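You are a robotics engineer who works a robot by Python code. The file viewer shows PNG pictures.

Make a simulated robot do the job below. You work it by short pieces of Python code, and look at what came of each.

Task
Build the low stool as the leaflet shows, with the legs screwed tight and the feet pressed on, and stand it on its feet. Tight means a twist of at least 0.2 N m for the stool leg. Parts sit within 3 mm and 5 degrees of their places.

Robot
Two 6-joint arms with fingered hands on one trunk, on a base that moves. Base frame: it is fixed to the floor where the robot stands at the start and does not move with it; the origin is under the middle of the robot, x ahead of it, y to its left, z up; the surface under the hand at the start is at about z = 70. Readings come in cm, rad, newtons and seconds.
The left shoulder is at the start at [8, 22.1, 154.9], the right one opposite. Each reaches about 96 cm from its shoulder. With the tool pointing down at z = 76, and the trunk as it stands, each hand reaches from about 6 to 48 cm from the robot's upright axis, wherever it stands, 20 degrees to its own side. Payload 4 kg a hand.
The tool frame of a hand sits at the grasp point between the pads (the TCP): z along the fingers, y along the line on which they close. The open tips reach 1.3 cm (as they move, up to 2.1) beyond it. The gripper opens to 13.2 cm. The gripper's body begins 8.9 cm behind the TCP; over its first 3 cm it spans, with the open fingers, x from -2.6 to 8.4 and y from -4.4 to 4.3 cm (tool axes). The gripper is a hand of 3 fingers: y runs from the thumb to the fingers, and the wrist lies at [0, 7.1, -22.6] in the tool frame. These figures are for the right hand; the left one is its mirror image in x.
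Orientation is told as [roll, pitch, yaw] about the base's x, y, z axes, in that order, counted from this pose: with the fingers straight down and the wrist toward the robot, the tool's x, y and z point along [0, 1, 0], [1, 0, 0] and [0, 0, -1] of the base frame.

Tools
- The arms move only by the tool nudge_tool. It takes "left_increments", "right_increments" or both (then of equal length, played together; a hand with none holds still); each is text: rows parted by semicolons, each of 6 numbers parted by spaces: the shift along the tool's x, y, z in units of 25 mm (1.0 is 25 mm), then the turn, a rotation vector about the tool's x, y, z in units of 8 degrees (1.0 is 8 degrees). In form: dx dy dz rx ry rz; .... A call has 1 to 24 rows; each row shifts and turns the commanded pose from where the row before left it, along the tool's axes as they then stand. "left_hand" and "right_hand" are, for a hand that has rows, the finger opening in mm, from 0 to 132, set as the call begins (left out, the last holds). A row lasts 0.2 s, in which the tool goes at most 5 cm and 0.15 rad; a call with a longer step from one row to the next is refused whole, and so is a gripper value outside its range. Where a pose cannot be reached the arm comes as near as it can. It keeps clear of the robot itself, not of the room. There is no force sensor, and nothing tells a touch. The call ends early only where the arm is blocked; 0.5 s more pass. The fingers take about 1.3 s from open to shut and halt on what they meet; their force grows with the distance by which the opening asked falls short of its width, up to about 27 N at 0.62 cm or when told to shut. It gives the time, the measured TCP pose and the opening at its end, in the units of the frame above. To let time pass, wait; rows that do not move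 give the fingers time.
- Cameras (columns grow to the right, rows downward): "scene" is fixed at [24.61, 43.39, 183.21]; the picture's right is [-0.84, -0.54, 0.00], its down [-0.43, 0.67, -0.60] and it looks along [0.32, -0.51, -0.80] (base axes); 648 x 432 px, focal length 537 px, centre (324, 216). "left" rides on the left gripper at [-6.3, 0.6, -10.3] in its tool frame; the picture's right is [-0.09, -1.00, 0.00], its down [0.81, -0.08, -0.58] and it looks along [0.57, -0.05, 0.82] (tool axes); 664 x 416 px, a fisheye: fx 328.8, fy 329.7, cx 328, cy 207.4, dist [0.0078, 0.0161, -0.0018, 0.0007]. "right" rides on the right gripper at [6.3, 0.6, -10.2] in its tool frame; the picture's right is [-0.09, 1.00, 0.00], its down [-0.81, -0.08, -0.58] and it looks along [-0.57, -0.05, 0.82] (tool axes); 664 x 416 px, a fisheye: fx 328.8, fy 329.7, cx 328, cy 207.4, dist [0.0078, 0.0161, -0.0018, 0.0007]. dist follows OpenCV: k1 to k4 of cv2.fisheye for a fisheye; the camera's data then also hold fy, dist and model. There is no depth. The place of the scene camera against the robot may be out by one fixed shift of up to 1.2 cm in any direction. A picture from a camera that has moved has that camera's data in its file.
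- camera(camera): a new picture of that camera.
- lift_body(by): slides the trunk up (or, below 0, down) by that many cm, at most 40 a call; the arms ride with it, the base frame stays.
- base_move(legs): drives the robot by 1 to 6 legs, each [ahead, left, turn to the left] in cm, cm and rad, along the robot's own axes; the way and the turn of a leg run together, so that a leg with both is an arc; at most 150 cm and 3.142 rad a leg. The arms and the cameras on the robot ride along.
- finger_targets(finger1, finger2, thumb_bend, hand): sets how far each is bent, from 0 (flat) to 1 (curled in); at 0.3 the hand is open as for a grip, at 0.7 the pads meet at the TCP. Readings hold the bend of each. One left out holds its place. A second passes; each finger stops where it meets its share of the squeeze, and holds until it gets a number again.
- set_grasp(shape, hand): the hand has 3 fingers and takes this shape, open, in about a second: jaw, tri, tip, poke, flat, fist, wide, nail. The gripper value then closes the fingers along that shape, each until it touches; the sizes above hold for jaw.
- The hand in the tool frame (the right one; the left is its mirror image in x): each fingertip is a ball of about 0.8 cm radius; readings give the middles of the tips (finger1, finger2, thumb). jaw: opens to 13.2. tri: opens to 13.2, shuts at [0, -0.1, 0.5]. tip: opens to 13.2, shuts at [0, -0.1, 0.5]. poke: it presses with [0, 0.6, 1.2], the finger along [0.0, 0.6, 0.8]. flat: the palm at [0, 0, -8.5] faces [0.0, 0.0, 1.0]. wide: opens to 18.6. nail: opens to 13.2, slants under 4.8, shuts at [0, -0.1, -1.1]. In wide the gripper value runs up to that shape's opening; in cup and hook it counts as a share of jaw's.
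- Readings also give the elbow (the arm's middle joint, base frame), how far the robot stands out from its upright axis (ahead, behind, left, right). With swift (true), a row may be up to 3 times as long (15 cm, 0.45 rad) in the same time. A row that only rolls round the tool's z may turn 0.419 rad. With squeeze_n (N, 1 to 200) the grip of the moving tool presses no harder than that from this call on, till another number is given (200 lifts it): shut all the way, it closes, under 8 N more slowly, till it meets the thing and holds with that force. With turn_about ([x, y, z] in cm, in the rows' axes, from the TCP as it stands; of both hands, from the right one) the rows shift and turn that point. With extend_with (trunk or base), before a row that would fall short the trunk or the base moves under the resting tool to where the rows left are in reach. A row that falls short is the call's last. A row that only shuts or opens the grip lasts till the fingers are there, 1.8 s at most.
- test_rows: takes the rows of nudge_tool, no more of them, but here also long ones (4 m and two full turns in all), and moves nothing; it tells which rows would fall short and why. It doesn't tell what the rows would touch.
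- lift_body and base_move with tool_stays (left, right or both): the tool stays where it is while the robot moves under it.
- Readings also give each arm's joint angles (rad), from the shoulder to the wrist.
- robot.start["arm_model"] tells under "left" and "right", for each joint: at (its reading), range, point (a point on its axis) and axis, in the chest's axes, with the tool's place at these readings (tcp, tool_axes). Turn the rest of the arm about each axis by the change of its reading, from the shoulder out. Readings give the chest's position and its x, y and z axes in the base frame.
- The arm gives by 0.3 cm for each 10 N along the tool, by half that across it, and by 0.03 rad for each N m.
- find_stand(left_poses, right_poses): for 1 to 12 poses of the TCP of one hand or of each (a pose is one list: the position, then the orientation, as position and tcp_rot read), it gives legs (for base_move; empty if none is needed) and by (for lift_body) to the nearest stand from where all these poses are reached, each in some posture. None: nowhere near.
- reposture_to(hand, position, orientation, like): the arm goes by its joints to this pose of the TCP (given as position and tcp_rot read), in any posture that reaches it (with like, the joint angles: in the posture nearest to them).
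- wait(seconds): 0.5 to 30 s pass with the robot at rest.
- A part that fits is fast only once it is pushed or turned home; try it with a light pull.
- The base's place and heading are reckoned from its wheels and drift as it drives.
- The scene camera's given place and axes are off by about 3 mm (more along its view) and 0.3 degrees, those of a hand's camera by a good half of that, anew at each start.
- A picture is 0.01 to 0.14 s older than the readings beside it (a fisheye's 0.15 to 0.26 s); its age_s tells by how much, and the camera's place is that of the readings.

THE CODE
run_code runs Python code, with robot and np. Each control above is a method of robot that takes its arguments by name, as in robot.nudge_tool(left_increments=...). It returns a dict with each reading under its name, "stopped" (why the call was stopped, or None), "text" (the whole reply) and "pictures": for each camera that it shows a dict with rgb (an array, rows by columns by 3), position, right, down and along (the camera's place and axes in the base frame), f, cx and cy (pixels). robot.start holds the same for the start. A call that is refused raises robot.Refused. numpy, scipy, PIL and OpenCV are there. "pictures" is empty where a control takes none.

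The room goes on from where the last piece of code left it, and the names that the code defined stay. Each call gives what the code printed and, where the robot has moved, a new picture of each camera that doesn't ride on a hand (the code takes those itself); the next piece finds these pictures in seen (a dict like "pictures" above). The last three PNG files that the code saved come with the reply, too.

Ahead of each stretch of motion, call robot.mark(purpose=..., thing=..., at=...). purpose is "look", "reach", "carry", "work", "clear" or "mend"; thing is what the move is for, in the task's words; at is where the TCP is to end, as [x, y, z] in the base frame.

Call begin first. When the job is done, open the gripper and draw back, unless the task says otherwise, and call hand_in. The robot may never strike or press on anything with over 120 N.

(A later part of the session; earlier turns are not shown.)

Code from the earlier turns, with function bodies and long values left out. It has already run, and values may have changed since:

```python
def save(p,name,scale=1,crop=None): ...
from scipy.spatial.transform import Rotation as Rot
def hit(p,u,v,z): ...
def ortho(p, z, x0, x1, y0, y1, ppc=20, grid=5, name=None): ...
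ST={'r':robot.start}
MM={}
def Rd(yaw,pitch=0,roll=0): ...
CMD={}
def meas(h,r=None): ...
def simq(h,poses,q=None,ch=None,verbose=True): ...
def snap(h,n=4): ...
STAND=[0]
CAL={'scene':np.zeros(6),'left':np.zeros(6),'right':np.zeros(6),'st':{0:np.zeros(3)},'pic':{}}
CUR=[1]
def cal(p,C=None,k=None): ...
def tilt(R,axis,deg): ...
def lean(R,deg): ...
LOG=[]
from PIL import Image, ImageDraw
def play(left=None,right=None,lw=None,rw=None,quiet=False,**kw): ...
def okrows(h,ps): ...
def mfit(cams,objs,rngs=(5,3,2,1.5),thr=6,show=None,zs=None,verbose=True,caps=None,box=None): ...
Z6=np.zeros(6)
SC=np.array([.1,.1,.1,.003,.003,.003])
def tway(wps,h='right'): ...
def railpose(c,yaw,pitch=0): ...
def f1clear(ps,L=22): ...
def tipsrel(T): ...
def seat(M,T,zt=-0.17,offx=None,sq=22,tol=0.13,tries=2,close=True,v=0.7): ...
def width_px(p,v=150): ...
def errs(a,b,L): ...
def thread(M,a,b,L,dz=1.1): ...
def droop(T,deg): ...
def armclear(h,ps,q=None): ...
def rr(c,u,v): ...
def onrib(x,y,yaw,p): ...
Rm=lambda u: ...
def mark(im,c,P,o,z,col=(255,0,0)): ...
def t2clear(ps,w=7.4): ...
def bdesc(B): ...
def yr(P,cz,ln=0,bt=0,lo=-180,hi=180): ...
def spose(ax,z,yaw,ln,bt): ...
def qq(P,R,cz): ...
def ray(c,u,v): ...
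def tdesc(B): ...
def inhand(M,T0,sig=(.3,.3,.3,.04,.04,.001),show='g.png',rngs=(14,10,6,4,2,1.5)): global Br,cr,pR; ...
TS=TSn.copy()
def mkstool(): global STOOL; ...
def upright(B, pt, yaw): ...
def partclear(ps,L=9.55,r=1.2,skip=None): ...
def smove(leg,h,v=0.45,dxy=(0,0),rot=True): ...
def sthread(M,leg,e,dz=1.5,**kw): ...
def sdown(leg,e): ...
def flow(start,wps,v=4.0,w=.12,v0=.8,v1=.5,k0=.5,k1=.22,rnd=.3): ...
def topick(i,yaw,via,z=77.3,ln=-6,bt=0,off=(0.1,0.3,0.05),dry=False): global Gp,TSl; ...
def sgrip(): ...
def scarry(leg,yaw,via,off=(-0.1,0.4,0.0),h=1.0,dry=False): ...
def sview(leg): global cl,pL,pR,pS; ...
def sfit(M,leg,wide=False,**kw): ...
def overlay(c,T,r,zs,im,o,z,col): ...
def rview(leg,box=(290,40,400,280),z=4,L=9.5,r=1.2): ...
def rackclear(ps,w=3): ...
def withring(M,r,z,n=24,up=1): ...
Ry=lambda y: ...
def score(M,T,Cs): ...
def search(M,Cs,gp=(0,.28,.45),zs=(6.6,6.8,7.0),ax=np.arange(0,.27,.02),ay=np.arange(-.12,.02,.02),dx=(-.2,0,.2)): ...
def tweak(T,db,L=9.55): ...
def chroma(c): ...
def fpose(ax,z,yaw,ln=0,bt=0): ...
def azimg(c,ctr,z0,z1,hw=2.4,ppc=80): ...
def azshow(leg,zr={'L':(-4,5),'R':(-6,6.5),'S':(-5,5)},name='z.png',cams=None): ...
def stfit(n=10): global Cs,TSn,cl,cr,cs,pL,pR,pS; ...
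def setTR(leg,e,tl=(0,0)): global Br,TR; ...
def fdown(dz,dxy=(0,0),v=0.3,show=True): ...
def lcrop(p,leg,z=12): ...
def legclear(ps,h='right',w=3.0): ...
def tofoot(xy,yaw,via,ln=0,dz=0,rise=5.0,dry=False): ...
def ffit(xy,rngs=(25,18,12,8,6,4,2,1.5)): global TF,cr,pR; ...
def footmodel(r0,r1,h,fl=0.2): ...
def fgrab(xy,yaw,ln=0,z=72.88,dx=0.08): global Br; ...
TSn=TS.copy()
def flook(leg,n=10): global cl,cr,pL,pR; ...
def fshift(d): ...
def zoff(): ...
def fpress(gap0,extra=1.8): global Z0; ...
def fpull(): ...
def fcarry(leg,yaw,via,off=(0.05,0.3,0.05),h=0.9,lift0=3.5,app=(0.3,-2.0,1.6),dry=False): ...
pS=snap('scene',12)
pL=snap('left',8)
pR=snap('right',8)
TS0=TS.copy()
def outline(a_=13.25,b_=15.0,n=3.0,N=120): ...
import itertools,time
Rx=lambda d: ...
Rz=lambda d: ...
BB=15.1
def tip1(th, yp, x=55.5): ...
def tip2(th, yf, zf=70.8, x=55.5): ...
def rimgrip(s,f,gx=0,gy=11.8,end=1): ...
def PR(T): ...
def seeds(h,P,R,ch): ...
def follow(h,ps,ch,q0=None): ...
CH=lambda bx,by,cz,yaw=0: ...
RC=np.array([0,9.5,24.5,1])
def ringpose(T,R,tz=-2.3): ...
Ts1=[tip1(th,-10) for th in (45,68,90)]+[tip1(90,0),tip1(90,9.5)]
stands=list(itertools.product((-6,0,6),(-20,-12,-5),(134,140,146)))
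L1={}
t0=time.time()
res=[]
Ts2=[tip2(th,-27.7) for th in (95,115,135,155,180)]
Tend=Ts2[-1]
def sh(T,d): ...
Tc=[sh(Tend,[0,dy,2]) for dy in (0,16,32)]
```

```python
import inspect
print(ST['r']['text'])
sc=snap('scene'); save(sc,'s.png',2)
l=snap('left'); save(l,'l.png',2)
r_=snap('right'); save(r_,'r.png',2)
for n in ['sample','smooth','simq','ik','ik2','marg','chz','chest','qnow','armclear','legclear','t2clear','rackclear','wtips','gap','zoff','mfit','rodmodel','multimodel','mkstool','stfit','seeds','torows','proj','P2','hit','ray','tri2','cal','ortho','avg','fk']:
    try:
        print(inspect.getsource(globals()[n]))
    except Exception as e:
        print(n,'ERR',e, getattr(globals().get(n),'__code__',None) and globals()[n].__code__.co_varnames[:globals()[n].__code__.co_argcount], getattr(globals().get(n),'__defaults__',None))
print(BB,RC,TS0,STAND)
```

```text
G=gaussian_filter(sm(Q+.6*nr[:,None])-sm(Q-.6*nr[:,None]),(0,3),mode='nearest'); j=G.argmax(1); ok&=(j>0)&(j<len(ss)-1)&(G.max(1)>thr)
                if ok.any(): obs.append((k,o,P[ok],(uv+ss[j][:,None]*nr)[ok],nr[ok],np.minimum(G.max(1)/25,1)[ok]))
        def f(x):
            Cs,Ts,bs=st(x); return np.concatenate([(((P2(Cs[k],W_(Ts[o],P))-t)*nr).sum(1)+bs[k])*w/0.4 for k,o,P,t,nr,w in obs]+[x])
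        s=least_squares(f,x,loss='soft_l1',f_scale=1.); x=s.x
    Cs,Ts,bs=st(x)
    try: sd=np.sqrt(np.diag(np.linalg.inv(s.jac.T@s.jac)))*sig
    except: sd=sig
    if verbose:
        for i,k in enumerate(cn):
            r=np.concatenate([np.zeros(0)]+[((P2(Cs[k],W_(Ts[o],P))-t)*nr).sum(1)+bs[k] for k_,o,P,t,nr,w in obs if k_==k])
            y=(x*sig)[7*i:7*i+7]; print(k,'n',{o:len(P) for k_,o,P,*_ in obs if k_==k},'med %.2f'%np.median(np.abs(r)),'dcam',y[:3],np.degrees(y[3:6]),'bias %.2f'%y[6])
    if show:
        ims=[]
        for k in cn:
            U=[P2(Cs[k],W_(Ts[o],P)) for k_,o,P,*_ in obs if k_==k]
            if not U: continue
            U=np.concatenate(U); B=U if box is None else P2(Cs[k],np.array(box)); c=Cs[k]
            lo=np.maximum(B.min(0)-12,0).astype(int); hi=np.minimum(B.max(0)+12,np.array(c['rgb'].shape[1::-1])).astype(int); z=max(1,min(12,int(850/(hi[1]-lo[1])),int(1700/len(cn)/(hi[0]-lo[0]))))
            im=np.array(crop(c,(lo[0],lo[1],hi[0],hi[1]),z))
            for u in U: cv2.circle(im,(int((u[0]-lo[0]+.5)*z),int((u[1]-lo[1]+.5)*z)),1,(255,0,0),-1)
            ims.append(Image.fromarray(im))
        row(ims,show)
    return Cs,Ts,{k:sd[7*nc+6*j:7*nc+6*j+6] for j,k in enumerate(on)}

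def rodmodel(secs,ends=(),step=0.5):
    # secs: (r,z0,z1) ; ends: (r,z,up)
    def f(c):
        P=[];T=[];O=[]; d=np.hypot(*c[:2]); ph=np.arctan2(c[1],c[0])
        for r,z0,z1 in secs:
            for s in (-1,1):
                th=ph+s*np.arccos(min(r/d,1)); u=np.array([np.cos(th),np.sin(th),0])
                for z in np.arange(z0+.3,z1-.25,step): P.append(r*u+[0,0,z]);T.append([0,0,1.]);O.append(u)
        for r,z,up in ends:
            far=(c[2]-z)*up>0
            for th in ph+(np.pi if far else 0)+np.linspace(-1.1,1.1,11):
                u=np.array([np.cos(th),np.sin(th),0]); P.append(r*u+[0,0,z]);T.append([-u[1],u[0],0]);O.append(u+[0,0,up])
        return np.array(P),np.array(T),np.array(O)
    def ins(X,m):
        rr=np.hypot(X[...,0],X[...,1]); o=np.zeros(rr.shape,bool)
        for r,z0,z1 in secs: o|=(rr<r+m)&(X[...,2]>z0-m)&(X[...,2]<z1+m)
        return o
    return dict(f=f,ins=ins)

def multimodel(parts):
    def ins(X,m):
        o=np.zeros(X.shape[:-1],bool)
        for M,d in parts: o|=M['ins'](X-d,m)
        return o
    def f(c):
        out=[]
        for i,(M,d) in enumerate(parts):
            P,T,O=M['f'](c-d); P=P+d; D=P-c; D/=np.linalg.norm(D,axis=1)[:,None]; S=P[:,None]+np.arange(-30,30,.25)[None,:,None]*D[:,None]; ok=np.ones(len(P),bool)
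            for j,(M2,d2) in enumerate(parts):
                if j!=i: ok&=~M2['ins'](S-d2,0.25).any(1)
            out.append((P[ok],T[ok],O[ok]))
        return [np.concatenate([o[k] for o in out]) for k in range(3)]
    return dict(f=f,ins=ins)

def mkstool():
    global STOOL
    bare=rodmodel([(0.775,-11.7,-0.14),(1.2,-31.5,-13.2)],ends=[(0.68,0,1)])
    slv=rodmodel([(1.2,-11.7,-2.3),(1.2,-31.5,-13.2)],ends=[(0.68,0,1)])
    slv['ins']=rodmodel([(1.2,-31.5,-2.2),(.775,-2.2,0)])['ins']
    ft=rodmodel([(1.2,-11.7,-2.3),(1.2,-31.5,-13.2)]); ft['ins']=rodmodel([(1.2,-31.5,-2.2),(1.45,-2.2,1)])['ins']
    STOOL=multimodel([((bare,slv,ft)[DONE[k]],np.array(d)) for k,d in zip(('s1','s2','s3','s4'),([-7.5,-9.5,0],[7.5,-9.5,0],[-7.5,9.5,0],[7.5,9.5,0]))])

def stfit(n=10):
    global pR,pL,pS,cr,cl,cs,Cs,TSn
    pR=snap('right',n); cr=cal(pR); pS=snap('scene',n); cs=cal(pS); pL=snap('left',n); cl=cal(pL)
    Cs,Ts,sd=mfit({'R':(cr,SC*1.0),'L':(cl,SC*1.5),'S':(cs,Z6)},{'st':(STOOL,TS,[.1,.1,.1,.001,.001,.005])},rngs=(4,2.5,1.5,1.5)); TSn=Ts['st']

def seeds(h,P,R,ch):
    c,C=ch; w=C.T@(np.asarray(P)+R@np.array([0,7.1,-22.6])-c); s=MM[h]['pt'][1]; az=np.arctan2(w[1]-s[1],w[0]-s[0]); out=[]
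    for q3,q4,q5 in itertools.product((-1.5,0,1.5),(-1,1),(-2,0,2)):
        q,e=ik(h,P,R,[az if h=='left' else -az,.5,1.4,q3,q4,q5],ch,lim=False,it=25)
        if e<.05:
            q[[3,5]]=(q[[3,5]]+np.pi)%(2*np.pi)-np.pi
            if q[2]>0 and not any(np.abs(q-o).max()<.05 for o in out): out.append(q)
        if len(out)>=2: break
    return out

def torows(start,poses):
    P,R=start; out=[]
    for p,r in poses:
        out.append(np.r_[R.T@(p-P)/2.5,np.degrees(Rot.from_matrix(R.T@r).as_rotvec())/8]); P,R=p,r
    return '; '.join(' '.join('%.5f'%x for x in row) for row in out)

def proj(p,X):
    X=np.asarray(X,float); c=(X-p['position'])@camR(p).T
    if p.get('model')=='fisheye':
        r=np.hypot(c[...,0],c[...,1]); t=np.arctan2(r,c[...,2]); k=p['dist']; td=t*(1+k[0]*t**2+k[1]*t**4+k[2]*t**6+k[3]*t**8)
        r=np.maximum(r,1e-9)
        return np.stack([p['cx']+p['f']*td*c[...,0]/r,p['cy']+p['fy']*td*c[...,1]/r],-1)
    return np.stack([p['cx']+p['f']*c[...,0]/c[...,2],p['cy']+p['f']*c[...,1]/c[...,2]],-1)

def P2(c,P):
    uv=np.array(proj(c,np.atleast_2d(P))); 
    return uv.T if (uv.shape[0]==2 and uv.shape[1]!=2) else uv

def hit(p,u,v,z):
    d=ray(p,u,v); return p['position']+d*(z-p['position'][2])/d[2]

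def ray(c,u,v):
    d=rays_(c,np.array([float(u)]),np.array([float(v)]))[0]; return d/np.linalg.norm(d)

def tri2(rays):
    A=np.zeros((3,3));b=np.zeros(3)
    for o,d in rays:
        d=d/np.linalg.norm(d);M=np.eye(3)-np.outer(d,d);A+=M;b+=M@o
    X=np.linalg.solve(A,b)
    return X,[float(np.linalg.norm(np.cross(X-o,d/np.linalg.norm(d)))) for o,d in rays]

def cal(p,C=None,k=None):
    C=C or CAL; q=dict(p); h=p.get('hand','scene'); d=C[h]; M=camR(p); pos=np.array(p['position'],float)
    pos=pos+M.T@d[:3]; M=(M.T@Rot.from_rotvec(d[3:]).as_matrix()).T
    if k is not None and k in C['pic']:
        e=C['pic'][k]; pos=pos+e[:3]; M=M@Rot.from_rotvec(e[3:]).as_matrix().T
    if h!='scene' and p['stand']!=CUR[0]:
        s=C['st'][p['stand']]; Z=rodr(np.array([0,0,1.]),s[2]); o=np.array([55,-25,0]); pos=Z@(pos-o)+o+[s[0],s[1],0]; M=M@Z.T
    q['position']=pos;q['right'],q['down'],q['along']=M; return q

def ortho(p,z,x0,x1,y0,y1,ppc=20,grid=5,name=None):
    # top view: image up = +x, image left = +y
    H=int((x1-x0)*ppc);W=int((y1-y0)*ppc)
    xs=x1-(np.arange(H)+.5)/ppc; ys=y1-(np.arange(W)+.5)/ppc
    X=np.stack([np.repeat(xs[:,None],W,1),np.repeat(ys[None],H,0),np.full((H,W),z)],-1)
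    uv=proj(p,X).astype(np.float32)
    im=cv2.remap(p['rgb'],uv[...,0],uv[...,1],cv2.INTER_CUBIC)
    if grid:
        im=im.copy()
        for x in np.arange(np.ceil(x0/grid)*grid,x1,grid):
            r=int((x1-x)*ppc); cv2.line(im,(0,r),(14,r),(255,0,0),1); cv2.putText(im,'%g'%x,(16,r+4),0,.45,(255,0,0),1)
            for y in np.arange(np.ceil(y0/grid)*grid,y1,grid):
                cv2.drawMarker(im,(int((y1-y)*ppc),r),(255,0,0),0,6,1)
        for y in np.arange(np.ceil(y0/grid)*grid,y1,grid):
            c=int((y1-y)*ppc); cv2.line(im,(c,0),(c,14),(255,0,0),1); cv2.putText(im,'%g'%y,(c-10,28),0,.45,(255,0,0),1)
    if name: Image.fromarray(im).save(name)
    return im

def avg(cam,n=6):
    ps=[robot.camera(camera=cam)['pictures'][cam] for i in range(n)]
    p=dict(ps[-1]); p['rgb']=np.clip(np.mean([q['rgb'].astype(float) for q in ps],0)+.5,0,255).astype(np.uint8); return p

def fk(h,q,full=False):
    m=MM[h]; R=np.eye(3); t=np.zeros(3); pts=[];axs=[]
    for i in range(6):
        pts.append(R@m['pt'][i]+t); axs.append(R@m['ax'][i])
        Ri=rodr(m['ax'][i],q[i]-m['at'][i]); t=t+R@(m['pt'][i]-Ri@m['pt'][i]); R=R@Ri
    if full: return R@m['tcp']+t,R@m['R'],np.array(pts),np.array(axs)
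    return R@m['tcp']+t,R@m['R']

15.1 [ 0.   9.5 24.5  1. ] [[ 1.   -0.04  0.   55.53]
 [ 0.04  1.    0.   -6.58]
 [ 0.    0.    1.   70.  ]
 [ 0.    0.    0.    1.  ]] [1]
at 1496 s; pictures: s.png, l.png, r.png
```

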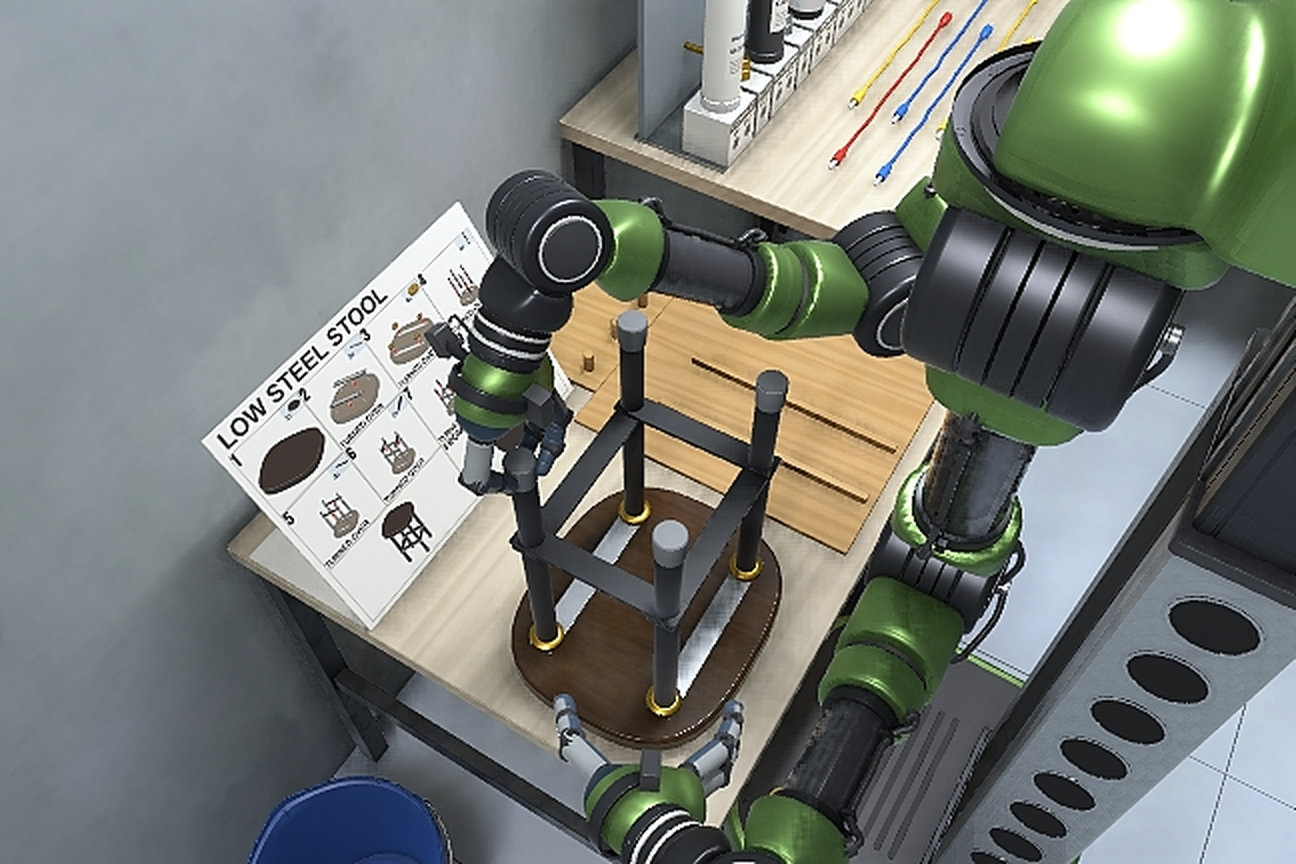

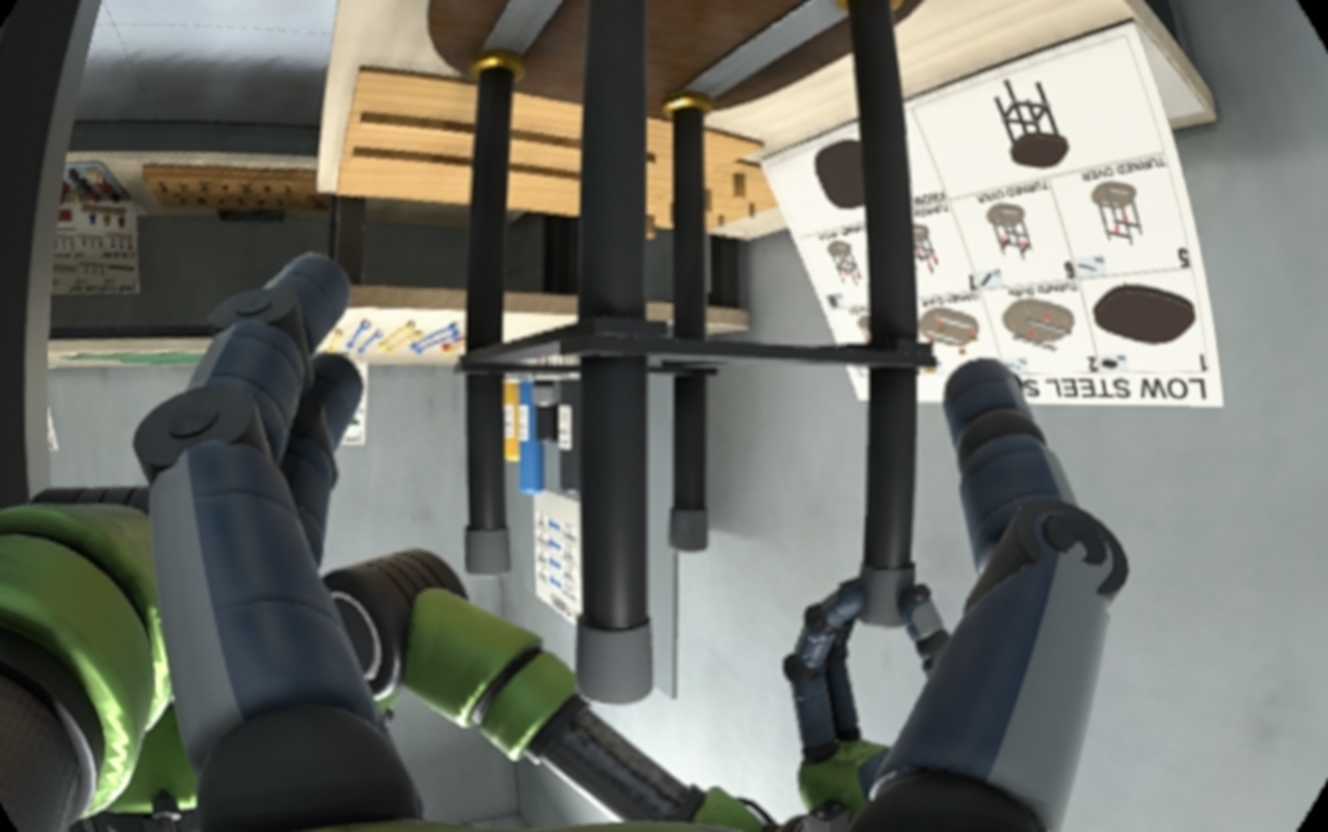

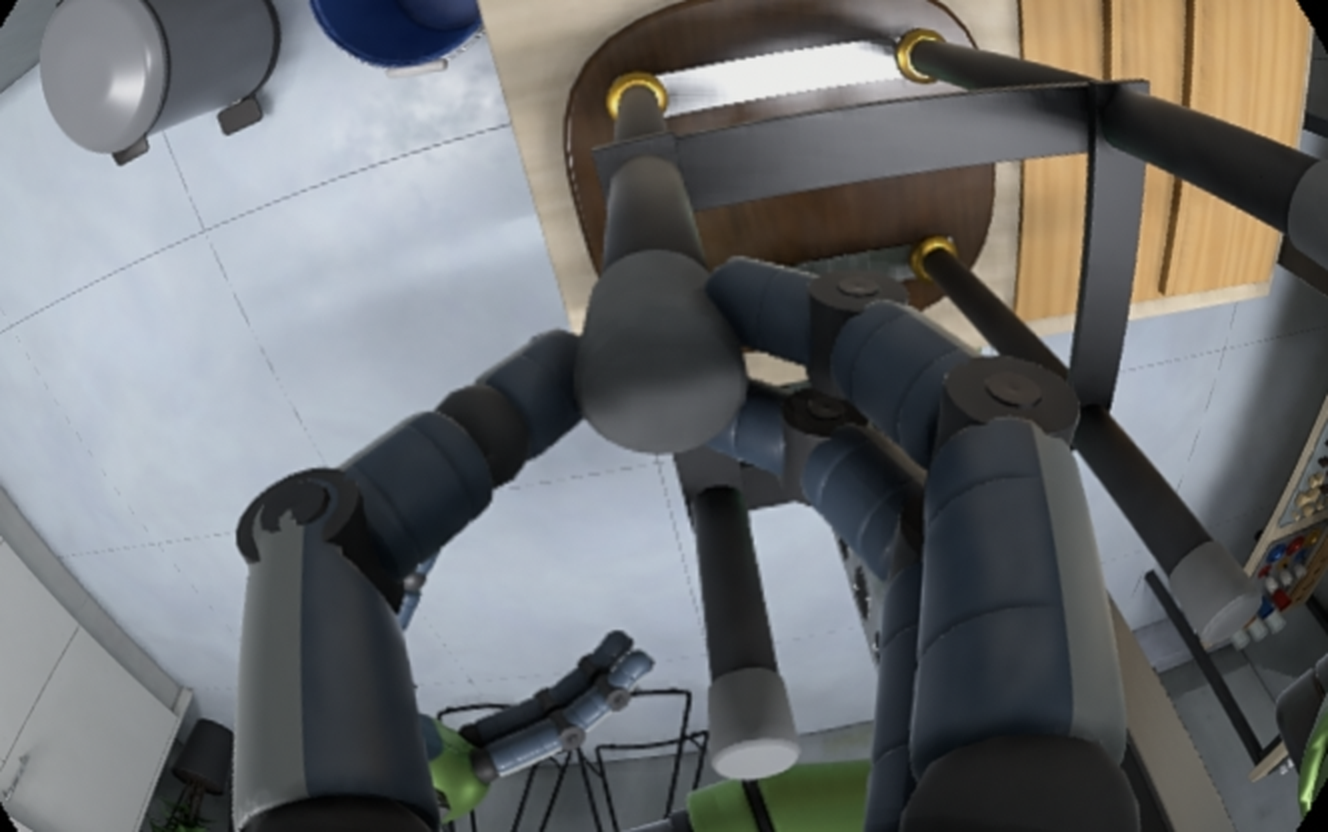

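```python
np.set_printoptions(precision=2,suppress=True,linewidth=200)
YP=-12.8
def t1poses(G,yp=YP,x=55.5):
    ps=[PR(tip1(th,yp,x)@G) for th in np.arange(0,89,8)]+[PR(sh(tip1(88,yp,x),[0,d,.7])@G) for d in (5,10,15,20,23)]+[PR(tip1(95,10,x)@G)]
    return ps
RRING=tilt(lean(Rd(-88),-20),[0,1,0],35)
def ringposes(yp=YP,x=55.5,R=RRING):
    return [ringpose(tip1(45,yp,x),R,6)]+[ringpose(tip1(th,yp,x),R) for th in np.arange(45,89,8)]+[ringpose(sh(tip1(88,yp,x),[0,d,.7]),R) for d in (5,10,15,20,23)]
Rp=tilt(lean(Rd(-88),-35),[0,1,0],10)
import itertools
for bx,by,cz in itertools.product((6,0,-4),(-25,-20,-15),(142,134,126)):
    ch=CH(bx,by,cz)
    a=follow('left',t1poses(rimgrip(47,-1,gy=11.7)),ch)
    b=follow('right',ringposes(),ch)
    c=follow('right',[(np.array([56,y,72.]),Rp) for y in (-24,-19,-14)],ch)
    d=follow('right',[PR(tip2(th,-27.7)@rimgrip(40,-1,gy=11.7)) for th in np.arange(95,181,8.5)]+[PR(tip2(180,y)@rimgrip(40,-1,gy=11.7)) for y in (-20,-10,4)],ch)
    e=follow('left',[PR(tip2(180,y)@rimgrip(40,-1,gy=11.7,end=-1)) for y in (-27.7,-20,-10,4)],ch)
    print((bx,by,cz),' | '.join('%.2f %s'%(k[0],k[1]) for k in (c,a,b,d,e)))
```

```text
(6, -25, 142) 0.72 (2, 2) | -9.00 None | 0.27 (0, 2) | 0.23 (13, 3) | 0.38 (3, 4)
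(6, -25, 134) 0.68 (0, 4) | 0.13 (15, 2) | 0.16 (0, 2) | 0.11 (6, 2) | 0.50 (1, 2)
(6, -25, 126) 0.62 (0, 4) | -0.00 (15, 2) | 0.12 (0, 2) | 0.01 (6, 2) | 0.30 (1, 2)
(6, -20, 142) 0.62 (0, 4) | -9.00 None | 0.19 (0, 2) | 0.23 (5, 2) | 0.47 (3, 4)
(6, -20, 134) 0.56 (0, 4) | 0.11 (11, 4) | 0.09 (0, 2) | 0.09 (5, 2) | 0.51 (1, 2)
(6, -20, 126) 0.50 (0, 4) | -0.00 (16, 2) | 0.04 (0, 2) | -0.00 (5, 2) | 0.31 (1, 2)
(6, -15, 142) 0.51 (0, 4) | 0.16 (11, 4) | 0.14 (0, 2) | 0.22 (4, 2) | 0.31 (0, 5)
(6, -15, 134) 0.44 (0, 4) | 0.05 (11, 4) | 0.03 (0, 2) | 0.08 (5, 2) | 0.45 (0, 5)
(6, -15, 126) 0.38 (0, 4) | -0.05 (11, 4) | -0.02 (0, 2) | -0.01 (5, 2) | 0.30 (2, 2)
(0, -25, 142) -1.00 (2, 'far') | -9.00 None | 0.41 (0, 2) | 0.28 (13, 3) | 0.45 (3, 4)
(0, -25, 134) 0.68 (0, 4) | 0.27 (11, 4) | 0.32 (0, 2) | 0.28 (6, 2) | 0.60 (3, 4)
(0, -25, 126) 0.62 (0, 4) | 0.14 (11, 4) | 0.28 (0, 2) | 0.19 (6, 2) | 0.45 (1, 2)
(0, -20, 142) 0.18 (2, 2) | -9.00 None | 0.35 (0, 2) | 0.37 (13, 3) | 0.54 (3, 4)
(0, -20, 134) 0.57 (0, 4) | 0.20 (11, 4) | 0.25 (0, 2) | 0.26 (5, 2) | 0.65 (1, 2)
(0, -20, 126) 0.51 (0, 4) | 0.09 (11, 4) | 0.21 (0, 2) | 0.18 (5, 2) | 0.46 (1, 2)
(0, -15, 142) 0.33 (0, 2) | -9.00 None | 0.30 (0, 2) | 0.34 (10, 4) | 0.42 (0, 5)
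(0, -15, 134) 0.47 (0, 4) | 0.14 (11, 4) | 0.20 (0, 2) | 0.25 (5, 2) | 0.59 (0, 5)
(0, -15, 126) 0.40 (0, 4) | 0.04 (11, 4) | 0.16 (0, 2) | 0.17 (5, 2) | 0.45 (2, 2)
(-4, -25, 142) -9.00 None | -9.00 None | 0.52 (0, 2) | 0.30 (13, 3) | 0.47 (3, 4)
(-4, -25, 134) 0.69 (0, 4) | -9.00 None | 0.43 (0, 2) | 0.40 (6, 2) | 0.63 (3, 4)
(-4, -25, 126) 0.62 (0, 4) | 0.19 (11, 4) | 0.39 (0, 2) | 0.31 (6, 2) | 0.56 (1, 2)
(-4, -20, 142) -9.00 None | -9.00 None | 0.46 (0, 2) | 0.38 (13, 3) | 0.56 (3, 4)
(-4, -20, 134) 0.59 (0, 4) | 0.26 (11, 4) | 0.37 (0, 2) | 0.38 (5, 2) | 0.71 (3, 4)
(-4, -20, 126) 0.52 (0, 4) | 0.14 (11, 4) | 0.33 (0, 2) | 0.30 (5, 2) | 0.57 (1, 2)
(-4, -15, 142) -9.00 None | -9.00 None | 0.41 (0, 2) | 0.36 (10, 4) | 0.47 (0, 5)
(-4, -15, 134) 0.50 (0, 4) | 0.20 (11, 4) | 0.32 (0, 2) | 0.37 (5, 2) | 0.64 (0, 5)
(-4, -15, 126) 0.43 (0, 4) | 0.09 (11, 4) | 0.28 (0, 2) | 0.30 (5, 2) | 0.51 (0, 'sing')
at 1496 s; pictures: none, as the robot has not moved
```

```python
for s in (35,47):
  G=rimgrip(s,-1,gy=11.7)
  for bx,by,cz in itertools.product((2,-2),(-30,-25,-20),(134,130)):
    ch=CH(bx,by,cz)
    a=follow('left',t1poses(G),ch)
    ps=t1poses(G)[:-1]+[PR(tip2(th,y,70)@G) for th,y in ((95,-24),(103,-18),(111,-11),(119,-6),(127,-3),(135,-3),(143,-3),(151,-3),(160,-3),(170,-3),(180,-3))]
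    b=follow('left',ps,ch)
    print(s,(bx,by,cz),'%.2f %s | %.2f %s'%(a[0],a[1],b[0],b[1]), None if b[2] is None else (b[2][0],b[2][-1]))
```

```text
35 (2, -30, 134) -9.00 None | -9.00 None None
35 (2, -30, 130) -9.00 None | -9.00 None None
35 (2, -25, 134) -9.00 None | -9.00 None None
35 (2, -25, 130) 0.02 (11, 4) | 0.02 (11, 4) (array([ 0.83,  0.43,  0.67,  0.85, -1.43, -2.07]), array([-0.92,  0.42,  1.31, -2.31, -1.7 , -1.89]))
35 (2, -20, 134) 0.03 (11, 4) | 0.03 (11, 4) (array([ 0.75,  0.4 ,  0.57,  0.9 , -1.3 , -2.12]), array([-0.97,  0.56,  0.97, -2.29, -1.87, -1.78]))
35 (2, -20, 130) -0.04 (11, 4) | -0.04 (11, 4) (array([ 0.75,  0.28,  0.9 ,  0.87, -1.43, -1.96]), array([-0.97,  0.54,  1.11, -2.32, -1.79, -1.87]))
35 (-2, -30, 134) -9.00 None | -9.00 None None
35 (-2, -30, 130) -9.00 None | -9.00 None None
35 (-2, -25, 134) -9.00 None | -9.00 None None
35 (-2, -25, 130) 0.06 (11, 4) | 0.06 (11, 4) (array([ 0.77,  0.67,  0.21,  0.92, -1.25, -2.2 ]), array([-0.86,  0.49,  1.19, -2.3 , -1.68, -1.82]))
35 (-2, -20, 134) -9.00 None | -9.00 None None
35 (-2, -20, 130) 0.02 (11, 4) | 0.02 (11, 4) (array([ 0.7 ,  0.4 ,  0.71,  0.9 , -1.34, -1.98]), array([-0.91,  0.63,  0.96, -2.29, -1.79, -1.79]))
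47 (2, -30, 134) -9.00 None | -9.00 None None
47 (2, -30, 130) 0.17 (14, 2) | 0.11 (22, 2) (array([ 0.92,  0.38,  0.74,  0.89, -1.36, -1.97]), array([-0.87,  0.18,  1.65, -2.26, -1.44, -1.81]))
47 (2, -25, 134) 0.23 (15, 2) | 0.15 (21, 2) (array([ 0.84,  0.34,  0.68,  0.94, -1.24, -2.03]), array([-0.94,  0.28,  1.4 , -2.27, -1.59, -1.73]))
47 (2, -25, 130) 0.17 (15, 2) | 0.10 (21, 2) (array([ 0.84,  0.23,  0.97,  0.9 , -1.35, -1.87]), array([-0.94,  0.28,  1.51, -2.27, -1.51, -1.82]))
47 (2, -20, 134) 0.17 (11, 4) | 0.16 (20, 2) (array([ 0.76,  0.19,  0.89,  0.95, -1.22, -1.92]), array([-0.99,  0.4 ,  1.22, -2.28, -1.67, -1.72]))
47 (2, -20, 130) 0.11 (11, 4) | 0.11 (20, 2) (array([ 0.76,  0.12,  1.12,  0.91, -1.32, -1.79]), array([-0.99,  0.4 ,  1.34, -2.28, -1.59, -1.81]))
47 (-2, -30, 134) -9.00 None | -9.00 None None
47 (-2, -30, 130) 0.28 (14, 2) | 0.22 (22, 2) (array([ 0.85,  0.52,  0.51,  0.93, -1.25, -2.02]), array([-0.8 ,  0.25,  1.56, -2.25, -1.41, -1.75]))
47 (-2, -25, 134) 0.30 (11, 4) | 0.27 (21, 2) (array([ 0.78,  0.51,  0.37,  1.01, -1.12, -2.11]), array([-0.87,  0.35,  1.3 , -2.27, -1.56, -1.67]))
47 (-2, -25, 130) 0.23 (11, 4) | 0.22 (21, 2) (array([ 0.78,  0.34,  0.81,  0.92, -1.28, -1.87]), array([-0.87,  0.35,  1.41, -2.26, -1.49, -1.75]))
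47 (-2, -20, 134) 0.23 (11, 4) | 0.23 (11, 4) (array([ 0.69,  0.31,  0.72,  0.99, -1.14, -1.94]), array([-0.93,  0.47,  1.11, -2.27, -1.65, -1.65]))
47 (-2, -20, 130) 0.17 (11, 4) | 0.17 (11, 4) (array([ 0.69,  0.21,  0.99,  0.93, -1.25, -1.78]), array([-0.93,  0.47,  1.23, -2.27, -1.57, -1.74]))
at 1496 s; pictures: none, as the robot has not moved
```

```python
cr=cal(r_); cl=cal(l); cs=cal(sc)
for u,v in ((1150,572),(1258,775),(1310,740),(560,790),(700,750),(215,800)):
    print((u,v),hit(cr,u/2,v/2,0))
a=ortho(cr,0,-150,110,-160,120,ppc=3,grid=20); b=ortho(cs,0,-150,110,-160,120,ppc=3,grid=20)
Image.fromarray(np.hstack([a,b])).save('o.png')
print([ (round(x['clock']),x['robot x, y, heading']) for i,x in enumerate(LOG) if i==0 or np.abs(np.array(x['robot x, y, heading'])-LOG[i-1]['robot x, y, heading']).max()>1])
```

```text
(1150, 572) [-119.71 -153.02    0.  ]
(1258, 775) [-626.76 -554.44    0.  ]
(1310, 740) [-585.14 -611.71    0.  ]
(560, 790) [-205.     89.69    0.  ]
(700, 750) [-176.37   23.72    0.  ]
(215, 800) [-240.78  324.76    0.  ]
[(65, [19.6, -24.82, -0.007])]
at 1496 s; pictures: o.png
```

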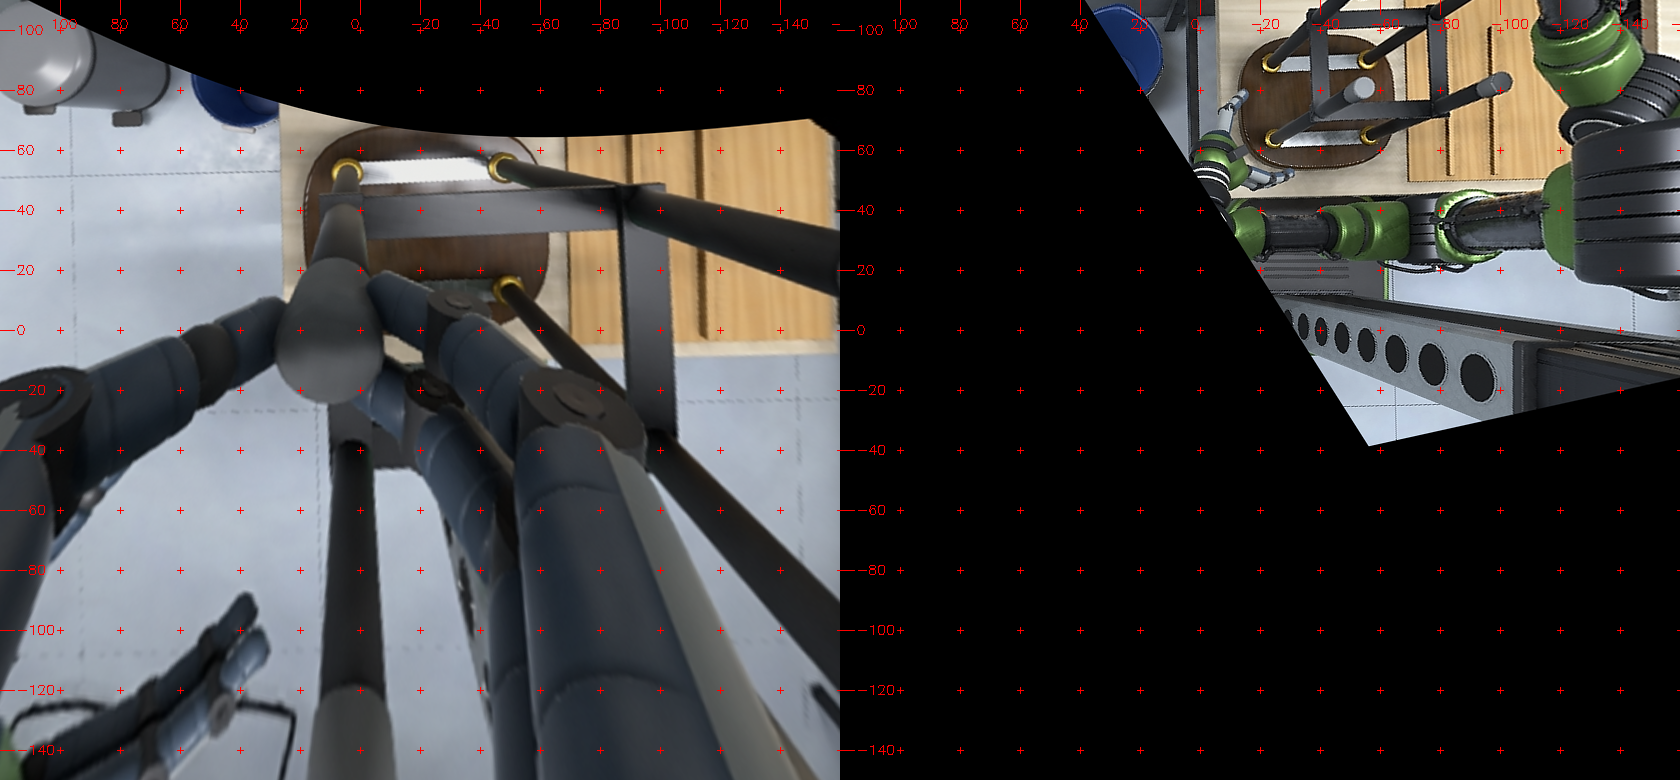

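```python
g=CMD['right']; print(g[0],meas('right')[0],CMD['left'][0])
up=(np.r_[g[0][:2],113.2],g[1])
W1=(np.array([67.,-35,112.]),tilt(lean(Rd(-88),-12),[0,1,0],3))
pa=[(g[0]-[0,0,.4],g[1])]*3
pb=flow(pa[-1],[up,(np.array([65.,-17,113.5]),Rd(-91)),W1],v=4.2,w=.13,v0=.8,k0=.45,k1=.3)
print(len(pb),legclear(pb[5:],w=2.3),armclear('right',pb),rackclear(pb)); simq('right',pa+pb); print(okrows('right',pa+pb))
print(np.array([p for p,R in pb]))
for f in (1,-1):
  for s in (30,47):
    for bx,by,cz in ((-2,-22,133),(0,-10,125),(5,0,120)):
        a=follow('left',t1poses(rimgrip(s,f,gy=11.7)),CH(bx,by,cz)); print(f,s,(bx,by,cz),'%.2f'%a[0],a[1])
```

```text
[ 62.42   3.07 106.39] [ 62.38   3.3  106.38] [43.23 12.69 95.65]
17 4.3 ({'s1': 12.0, 's2': 18.6, 's3': 23.7, 's4': 23.4}, array([ 42.47, -46.45, 107.67])) [33.  21.6 25.6]
right 20 rows; err 0.01 margin (-0.069, 'row', 19, 'joint', 4) max dq 0.12 q [ 0.01  0.3   2.19  1.13 -2.08  2.31]
right hand would fall short: row 13, 15, 18 (row 13: joint 5 at its end (1 is at the shoulder); short by 3.2 cm and 0.035 rad; the last pose is in reach with the trunk moved by 5.0 cm; with extend_with the robot looks for a place from which the rows are in reach)
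False
[[ 62.42   3.07 106.98]
 [ 62.42   3.07 108.64]
 [ 62.44   2.91 110.97]
 [ 62.76   0.45 113.17]
 [ 63.28  -3.59 113.3 ]
 [ 63.8   -7.71 113.36]
 [ 64.33 -11.82 113.39]
 [ 64.82 -15.77 113.33]
 [ 65.3  -19.88 113.17]
 [ 65.78 -23.99 112.91]
 [ 66.12 -27.11 112.66]
 [ 66.4  -29.58 112.45]
 [ 66.6  -31.38 112.3 ]
 [ 66.74 -32.7  112.19]
 [ 66.87 -33.85 112.1 ]
 [ 66.95 -34.51 112.04]
 [ 67.   -35.   112.  ]]
1 30 (-2, -22, 133) -9.00 None
1 30 (0, -10, 125) -9.00 None
1 30 (5, 0, 120) -0.06 (17, 4)
1 47 (-2, -22, 133) -9.00 None
1 47 (0, -10, 125) 0.16 (17, 2)
1 47 (5, 0, 120) -0.02 (16, 2)
-1 30 (-2, -22, 133) -9.00 None
-1 30 (0, -10, 125) -0.20 (10, 4)
-1 30 (5, 0, 120) -0.36 (9, 4)
-1 47 (-2, -22, 133) 0.24 (11, 4)
-1 47 (0, -10, 125) -0.01 (11, 4)
-1 47 (5, 0, 120) -0.17 (10, 4)
at 1496 s; pictures: scene
```

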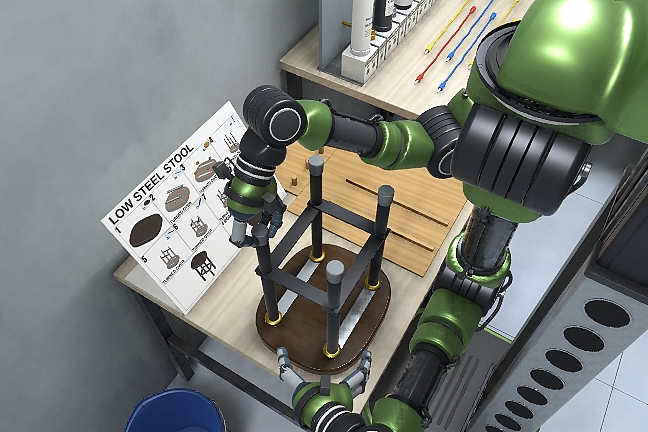

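```python
W1=(np.array([68.,-35,111.]),tilt(lean(Rd(-88),-15),[0,1,0],22))
pb=flow(pa[-1],[up,(np.array([65.5,-17,113.5]),tilt(lean(Rd(-91),-6),[0,1,0],13)),W1],v=4.2,w=.13,v0=.8,k0=.45,k1=.3)
print(len(pb),legclear(pb[5:],w=2.3),armclear('right',pb),rackclear(pb),W1[1][:,2]); q,e,m=simq('right',pa+pb)
if m>.05 and okrows('right',pa+pb):
    robot.mark(purpose='clear',thing='foot',at=[68,-35,111])
    play(right=pa+pb,rw=46,squeeze_n=200)
    print(ST['r']['right_elbow'])
```

```text
17 3.8 ({'s1': 12.0, 's2': 18.6, 's3': 23.7, 's4': 23.4}, array([ 35.3 , -46.6 , 105.42])) [31.7 22.9 30.5] [ 0.37  0.25 -0.9 ]
right 20 rows; err 0.01 margin (0.176, 'row', 10, 'joint', 4) max dq 0.14 q [ 0.04  0.1   2.35  1.02 -1.83  2.02]
right t=1500.6 [ 68.01 -34.9  111.25] [ 22.23  14.95 -88.12] w 4.67 | meas-cmd [0.01 0.1  0.25] [-0.04 -0.22 -0.18] chest [19.94, -24.44, 142.2]
[35.59, -46.97, 105.41]
at 1501 s; pictures: scene
```

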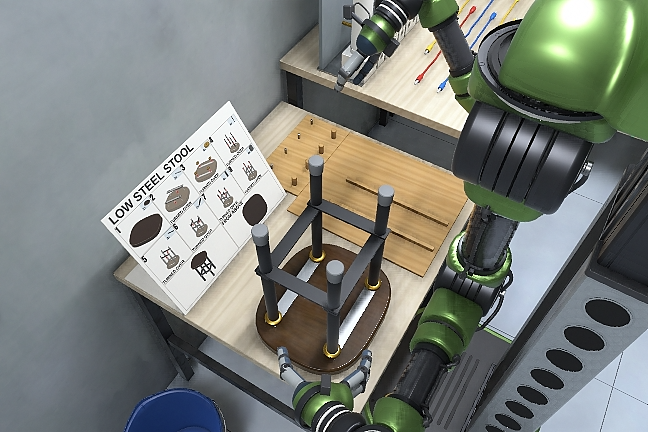

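```python
stfit(10); TS1=TSn.copy(); print(TS1[:3,3],np.degrees(Rot.from_matrix(TS1[:3,:3]).as_rotvec()), TS[:3,3])
REF={'S':pS,'L':pL,'R':pR}
save(pS,'s.png',4,crop=(90,90,440,390)); save(pL,'l.png',2); save(pR,'r.png',2)
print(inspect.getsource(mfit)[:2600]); print(CUR,CAL.keys(),CAL['st'],SC,Z6)
```

```text
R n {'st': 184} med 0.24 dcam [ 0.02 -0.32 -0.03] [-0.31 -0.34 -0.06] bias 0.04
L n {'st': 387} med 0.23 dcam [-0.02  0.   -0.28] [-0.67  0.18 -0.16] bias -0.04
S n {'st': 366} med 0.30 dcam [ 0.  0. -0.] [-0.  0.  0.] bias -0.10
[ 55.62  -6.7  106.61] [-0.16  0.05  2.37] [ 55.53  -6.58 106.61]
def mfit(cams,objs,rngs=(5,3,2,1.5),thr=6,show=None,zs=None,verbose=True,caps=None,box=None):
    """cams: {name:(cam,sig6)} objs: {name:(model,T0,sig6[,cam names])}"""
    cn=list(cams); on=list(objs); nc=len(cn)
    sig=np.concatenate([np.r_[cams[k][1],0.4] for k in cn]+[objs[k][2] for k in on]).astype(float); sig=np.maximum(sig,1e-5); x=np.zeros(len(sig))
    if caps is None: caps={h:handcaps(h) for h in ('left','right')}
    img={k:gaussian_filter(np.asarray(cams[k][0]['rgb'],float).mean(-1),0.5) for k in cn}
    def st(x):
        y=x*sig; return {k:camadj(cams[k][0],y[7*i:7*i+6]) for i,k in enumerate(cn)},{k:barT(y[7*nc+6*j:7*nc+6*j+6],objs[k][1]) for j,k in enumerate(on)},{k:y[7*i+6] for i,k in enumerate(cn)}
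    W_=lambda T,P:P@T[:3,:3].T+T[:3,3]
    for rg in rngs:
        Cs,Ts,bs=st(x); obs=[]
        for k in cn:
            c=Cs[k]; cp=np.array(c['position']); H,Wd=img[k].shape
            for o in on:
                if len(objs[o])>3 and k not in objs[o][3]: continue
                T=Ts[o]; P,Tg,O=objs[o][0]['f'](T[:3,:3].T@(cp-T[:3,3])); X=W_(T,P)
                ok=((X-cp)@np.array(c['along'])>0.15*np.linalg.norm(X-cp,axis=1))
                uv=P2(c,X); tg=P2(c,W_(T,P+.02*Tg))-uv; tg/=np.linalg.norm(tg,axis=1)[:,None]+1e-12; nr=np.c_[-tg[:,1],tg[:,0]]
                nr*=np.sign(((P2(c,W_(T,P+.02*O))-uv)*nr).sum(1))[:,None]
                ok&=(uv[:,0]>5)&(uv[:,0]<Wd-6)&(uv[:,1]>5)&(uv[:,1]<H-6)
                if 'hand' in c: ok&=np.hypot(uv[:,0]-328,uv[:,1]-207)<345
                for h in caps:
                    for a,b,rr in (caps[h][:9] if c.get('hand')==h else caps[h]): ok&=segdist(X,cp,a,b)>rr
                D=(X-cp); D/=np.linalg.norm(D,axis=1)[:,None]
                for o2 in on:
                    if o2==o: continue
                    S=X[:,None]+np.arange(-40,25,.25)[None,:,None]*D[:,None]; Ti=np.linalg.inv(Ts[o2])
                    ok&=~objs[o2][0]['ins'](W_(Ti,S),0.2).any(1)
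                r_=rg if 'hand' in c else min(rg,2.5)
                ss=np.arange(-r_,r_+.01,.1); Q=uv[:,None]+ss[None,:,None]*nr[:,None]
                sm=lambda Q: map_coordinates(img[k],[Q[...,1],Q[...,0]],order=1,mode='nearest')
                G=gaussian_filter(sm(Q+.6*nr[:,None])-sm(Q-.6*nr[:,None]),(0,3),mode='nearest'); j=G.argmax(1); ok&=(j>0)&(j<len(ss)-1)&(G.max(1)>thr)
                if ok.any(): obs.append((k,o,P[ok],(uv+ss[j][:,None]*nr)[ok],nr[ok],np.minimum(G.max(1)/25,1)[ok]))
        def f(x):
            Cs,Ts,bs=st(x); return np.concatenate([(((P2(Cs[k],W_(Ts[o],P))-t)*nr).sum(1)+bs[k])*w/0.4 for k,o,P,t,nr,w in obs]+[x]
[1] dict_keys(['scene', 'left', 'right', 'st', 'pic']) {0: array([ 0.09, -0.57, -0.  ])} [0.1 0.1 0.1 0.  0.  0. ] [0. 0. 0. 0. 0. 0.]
at 1501 s; pictures: s.png, l.png, r.png
```

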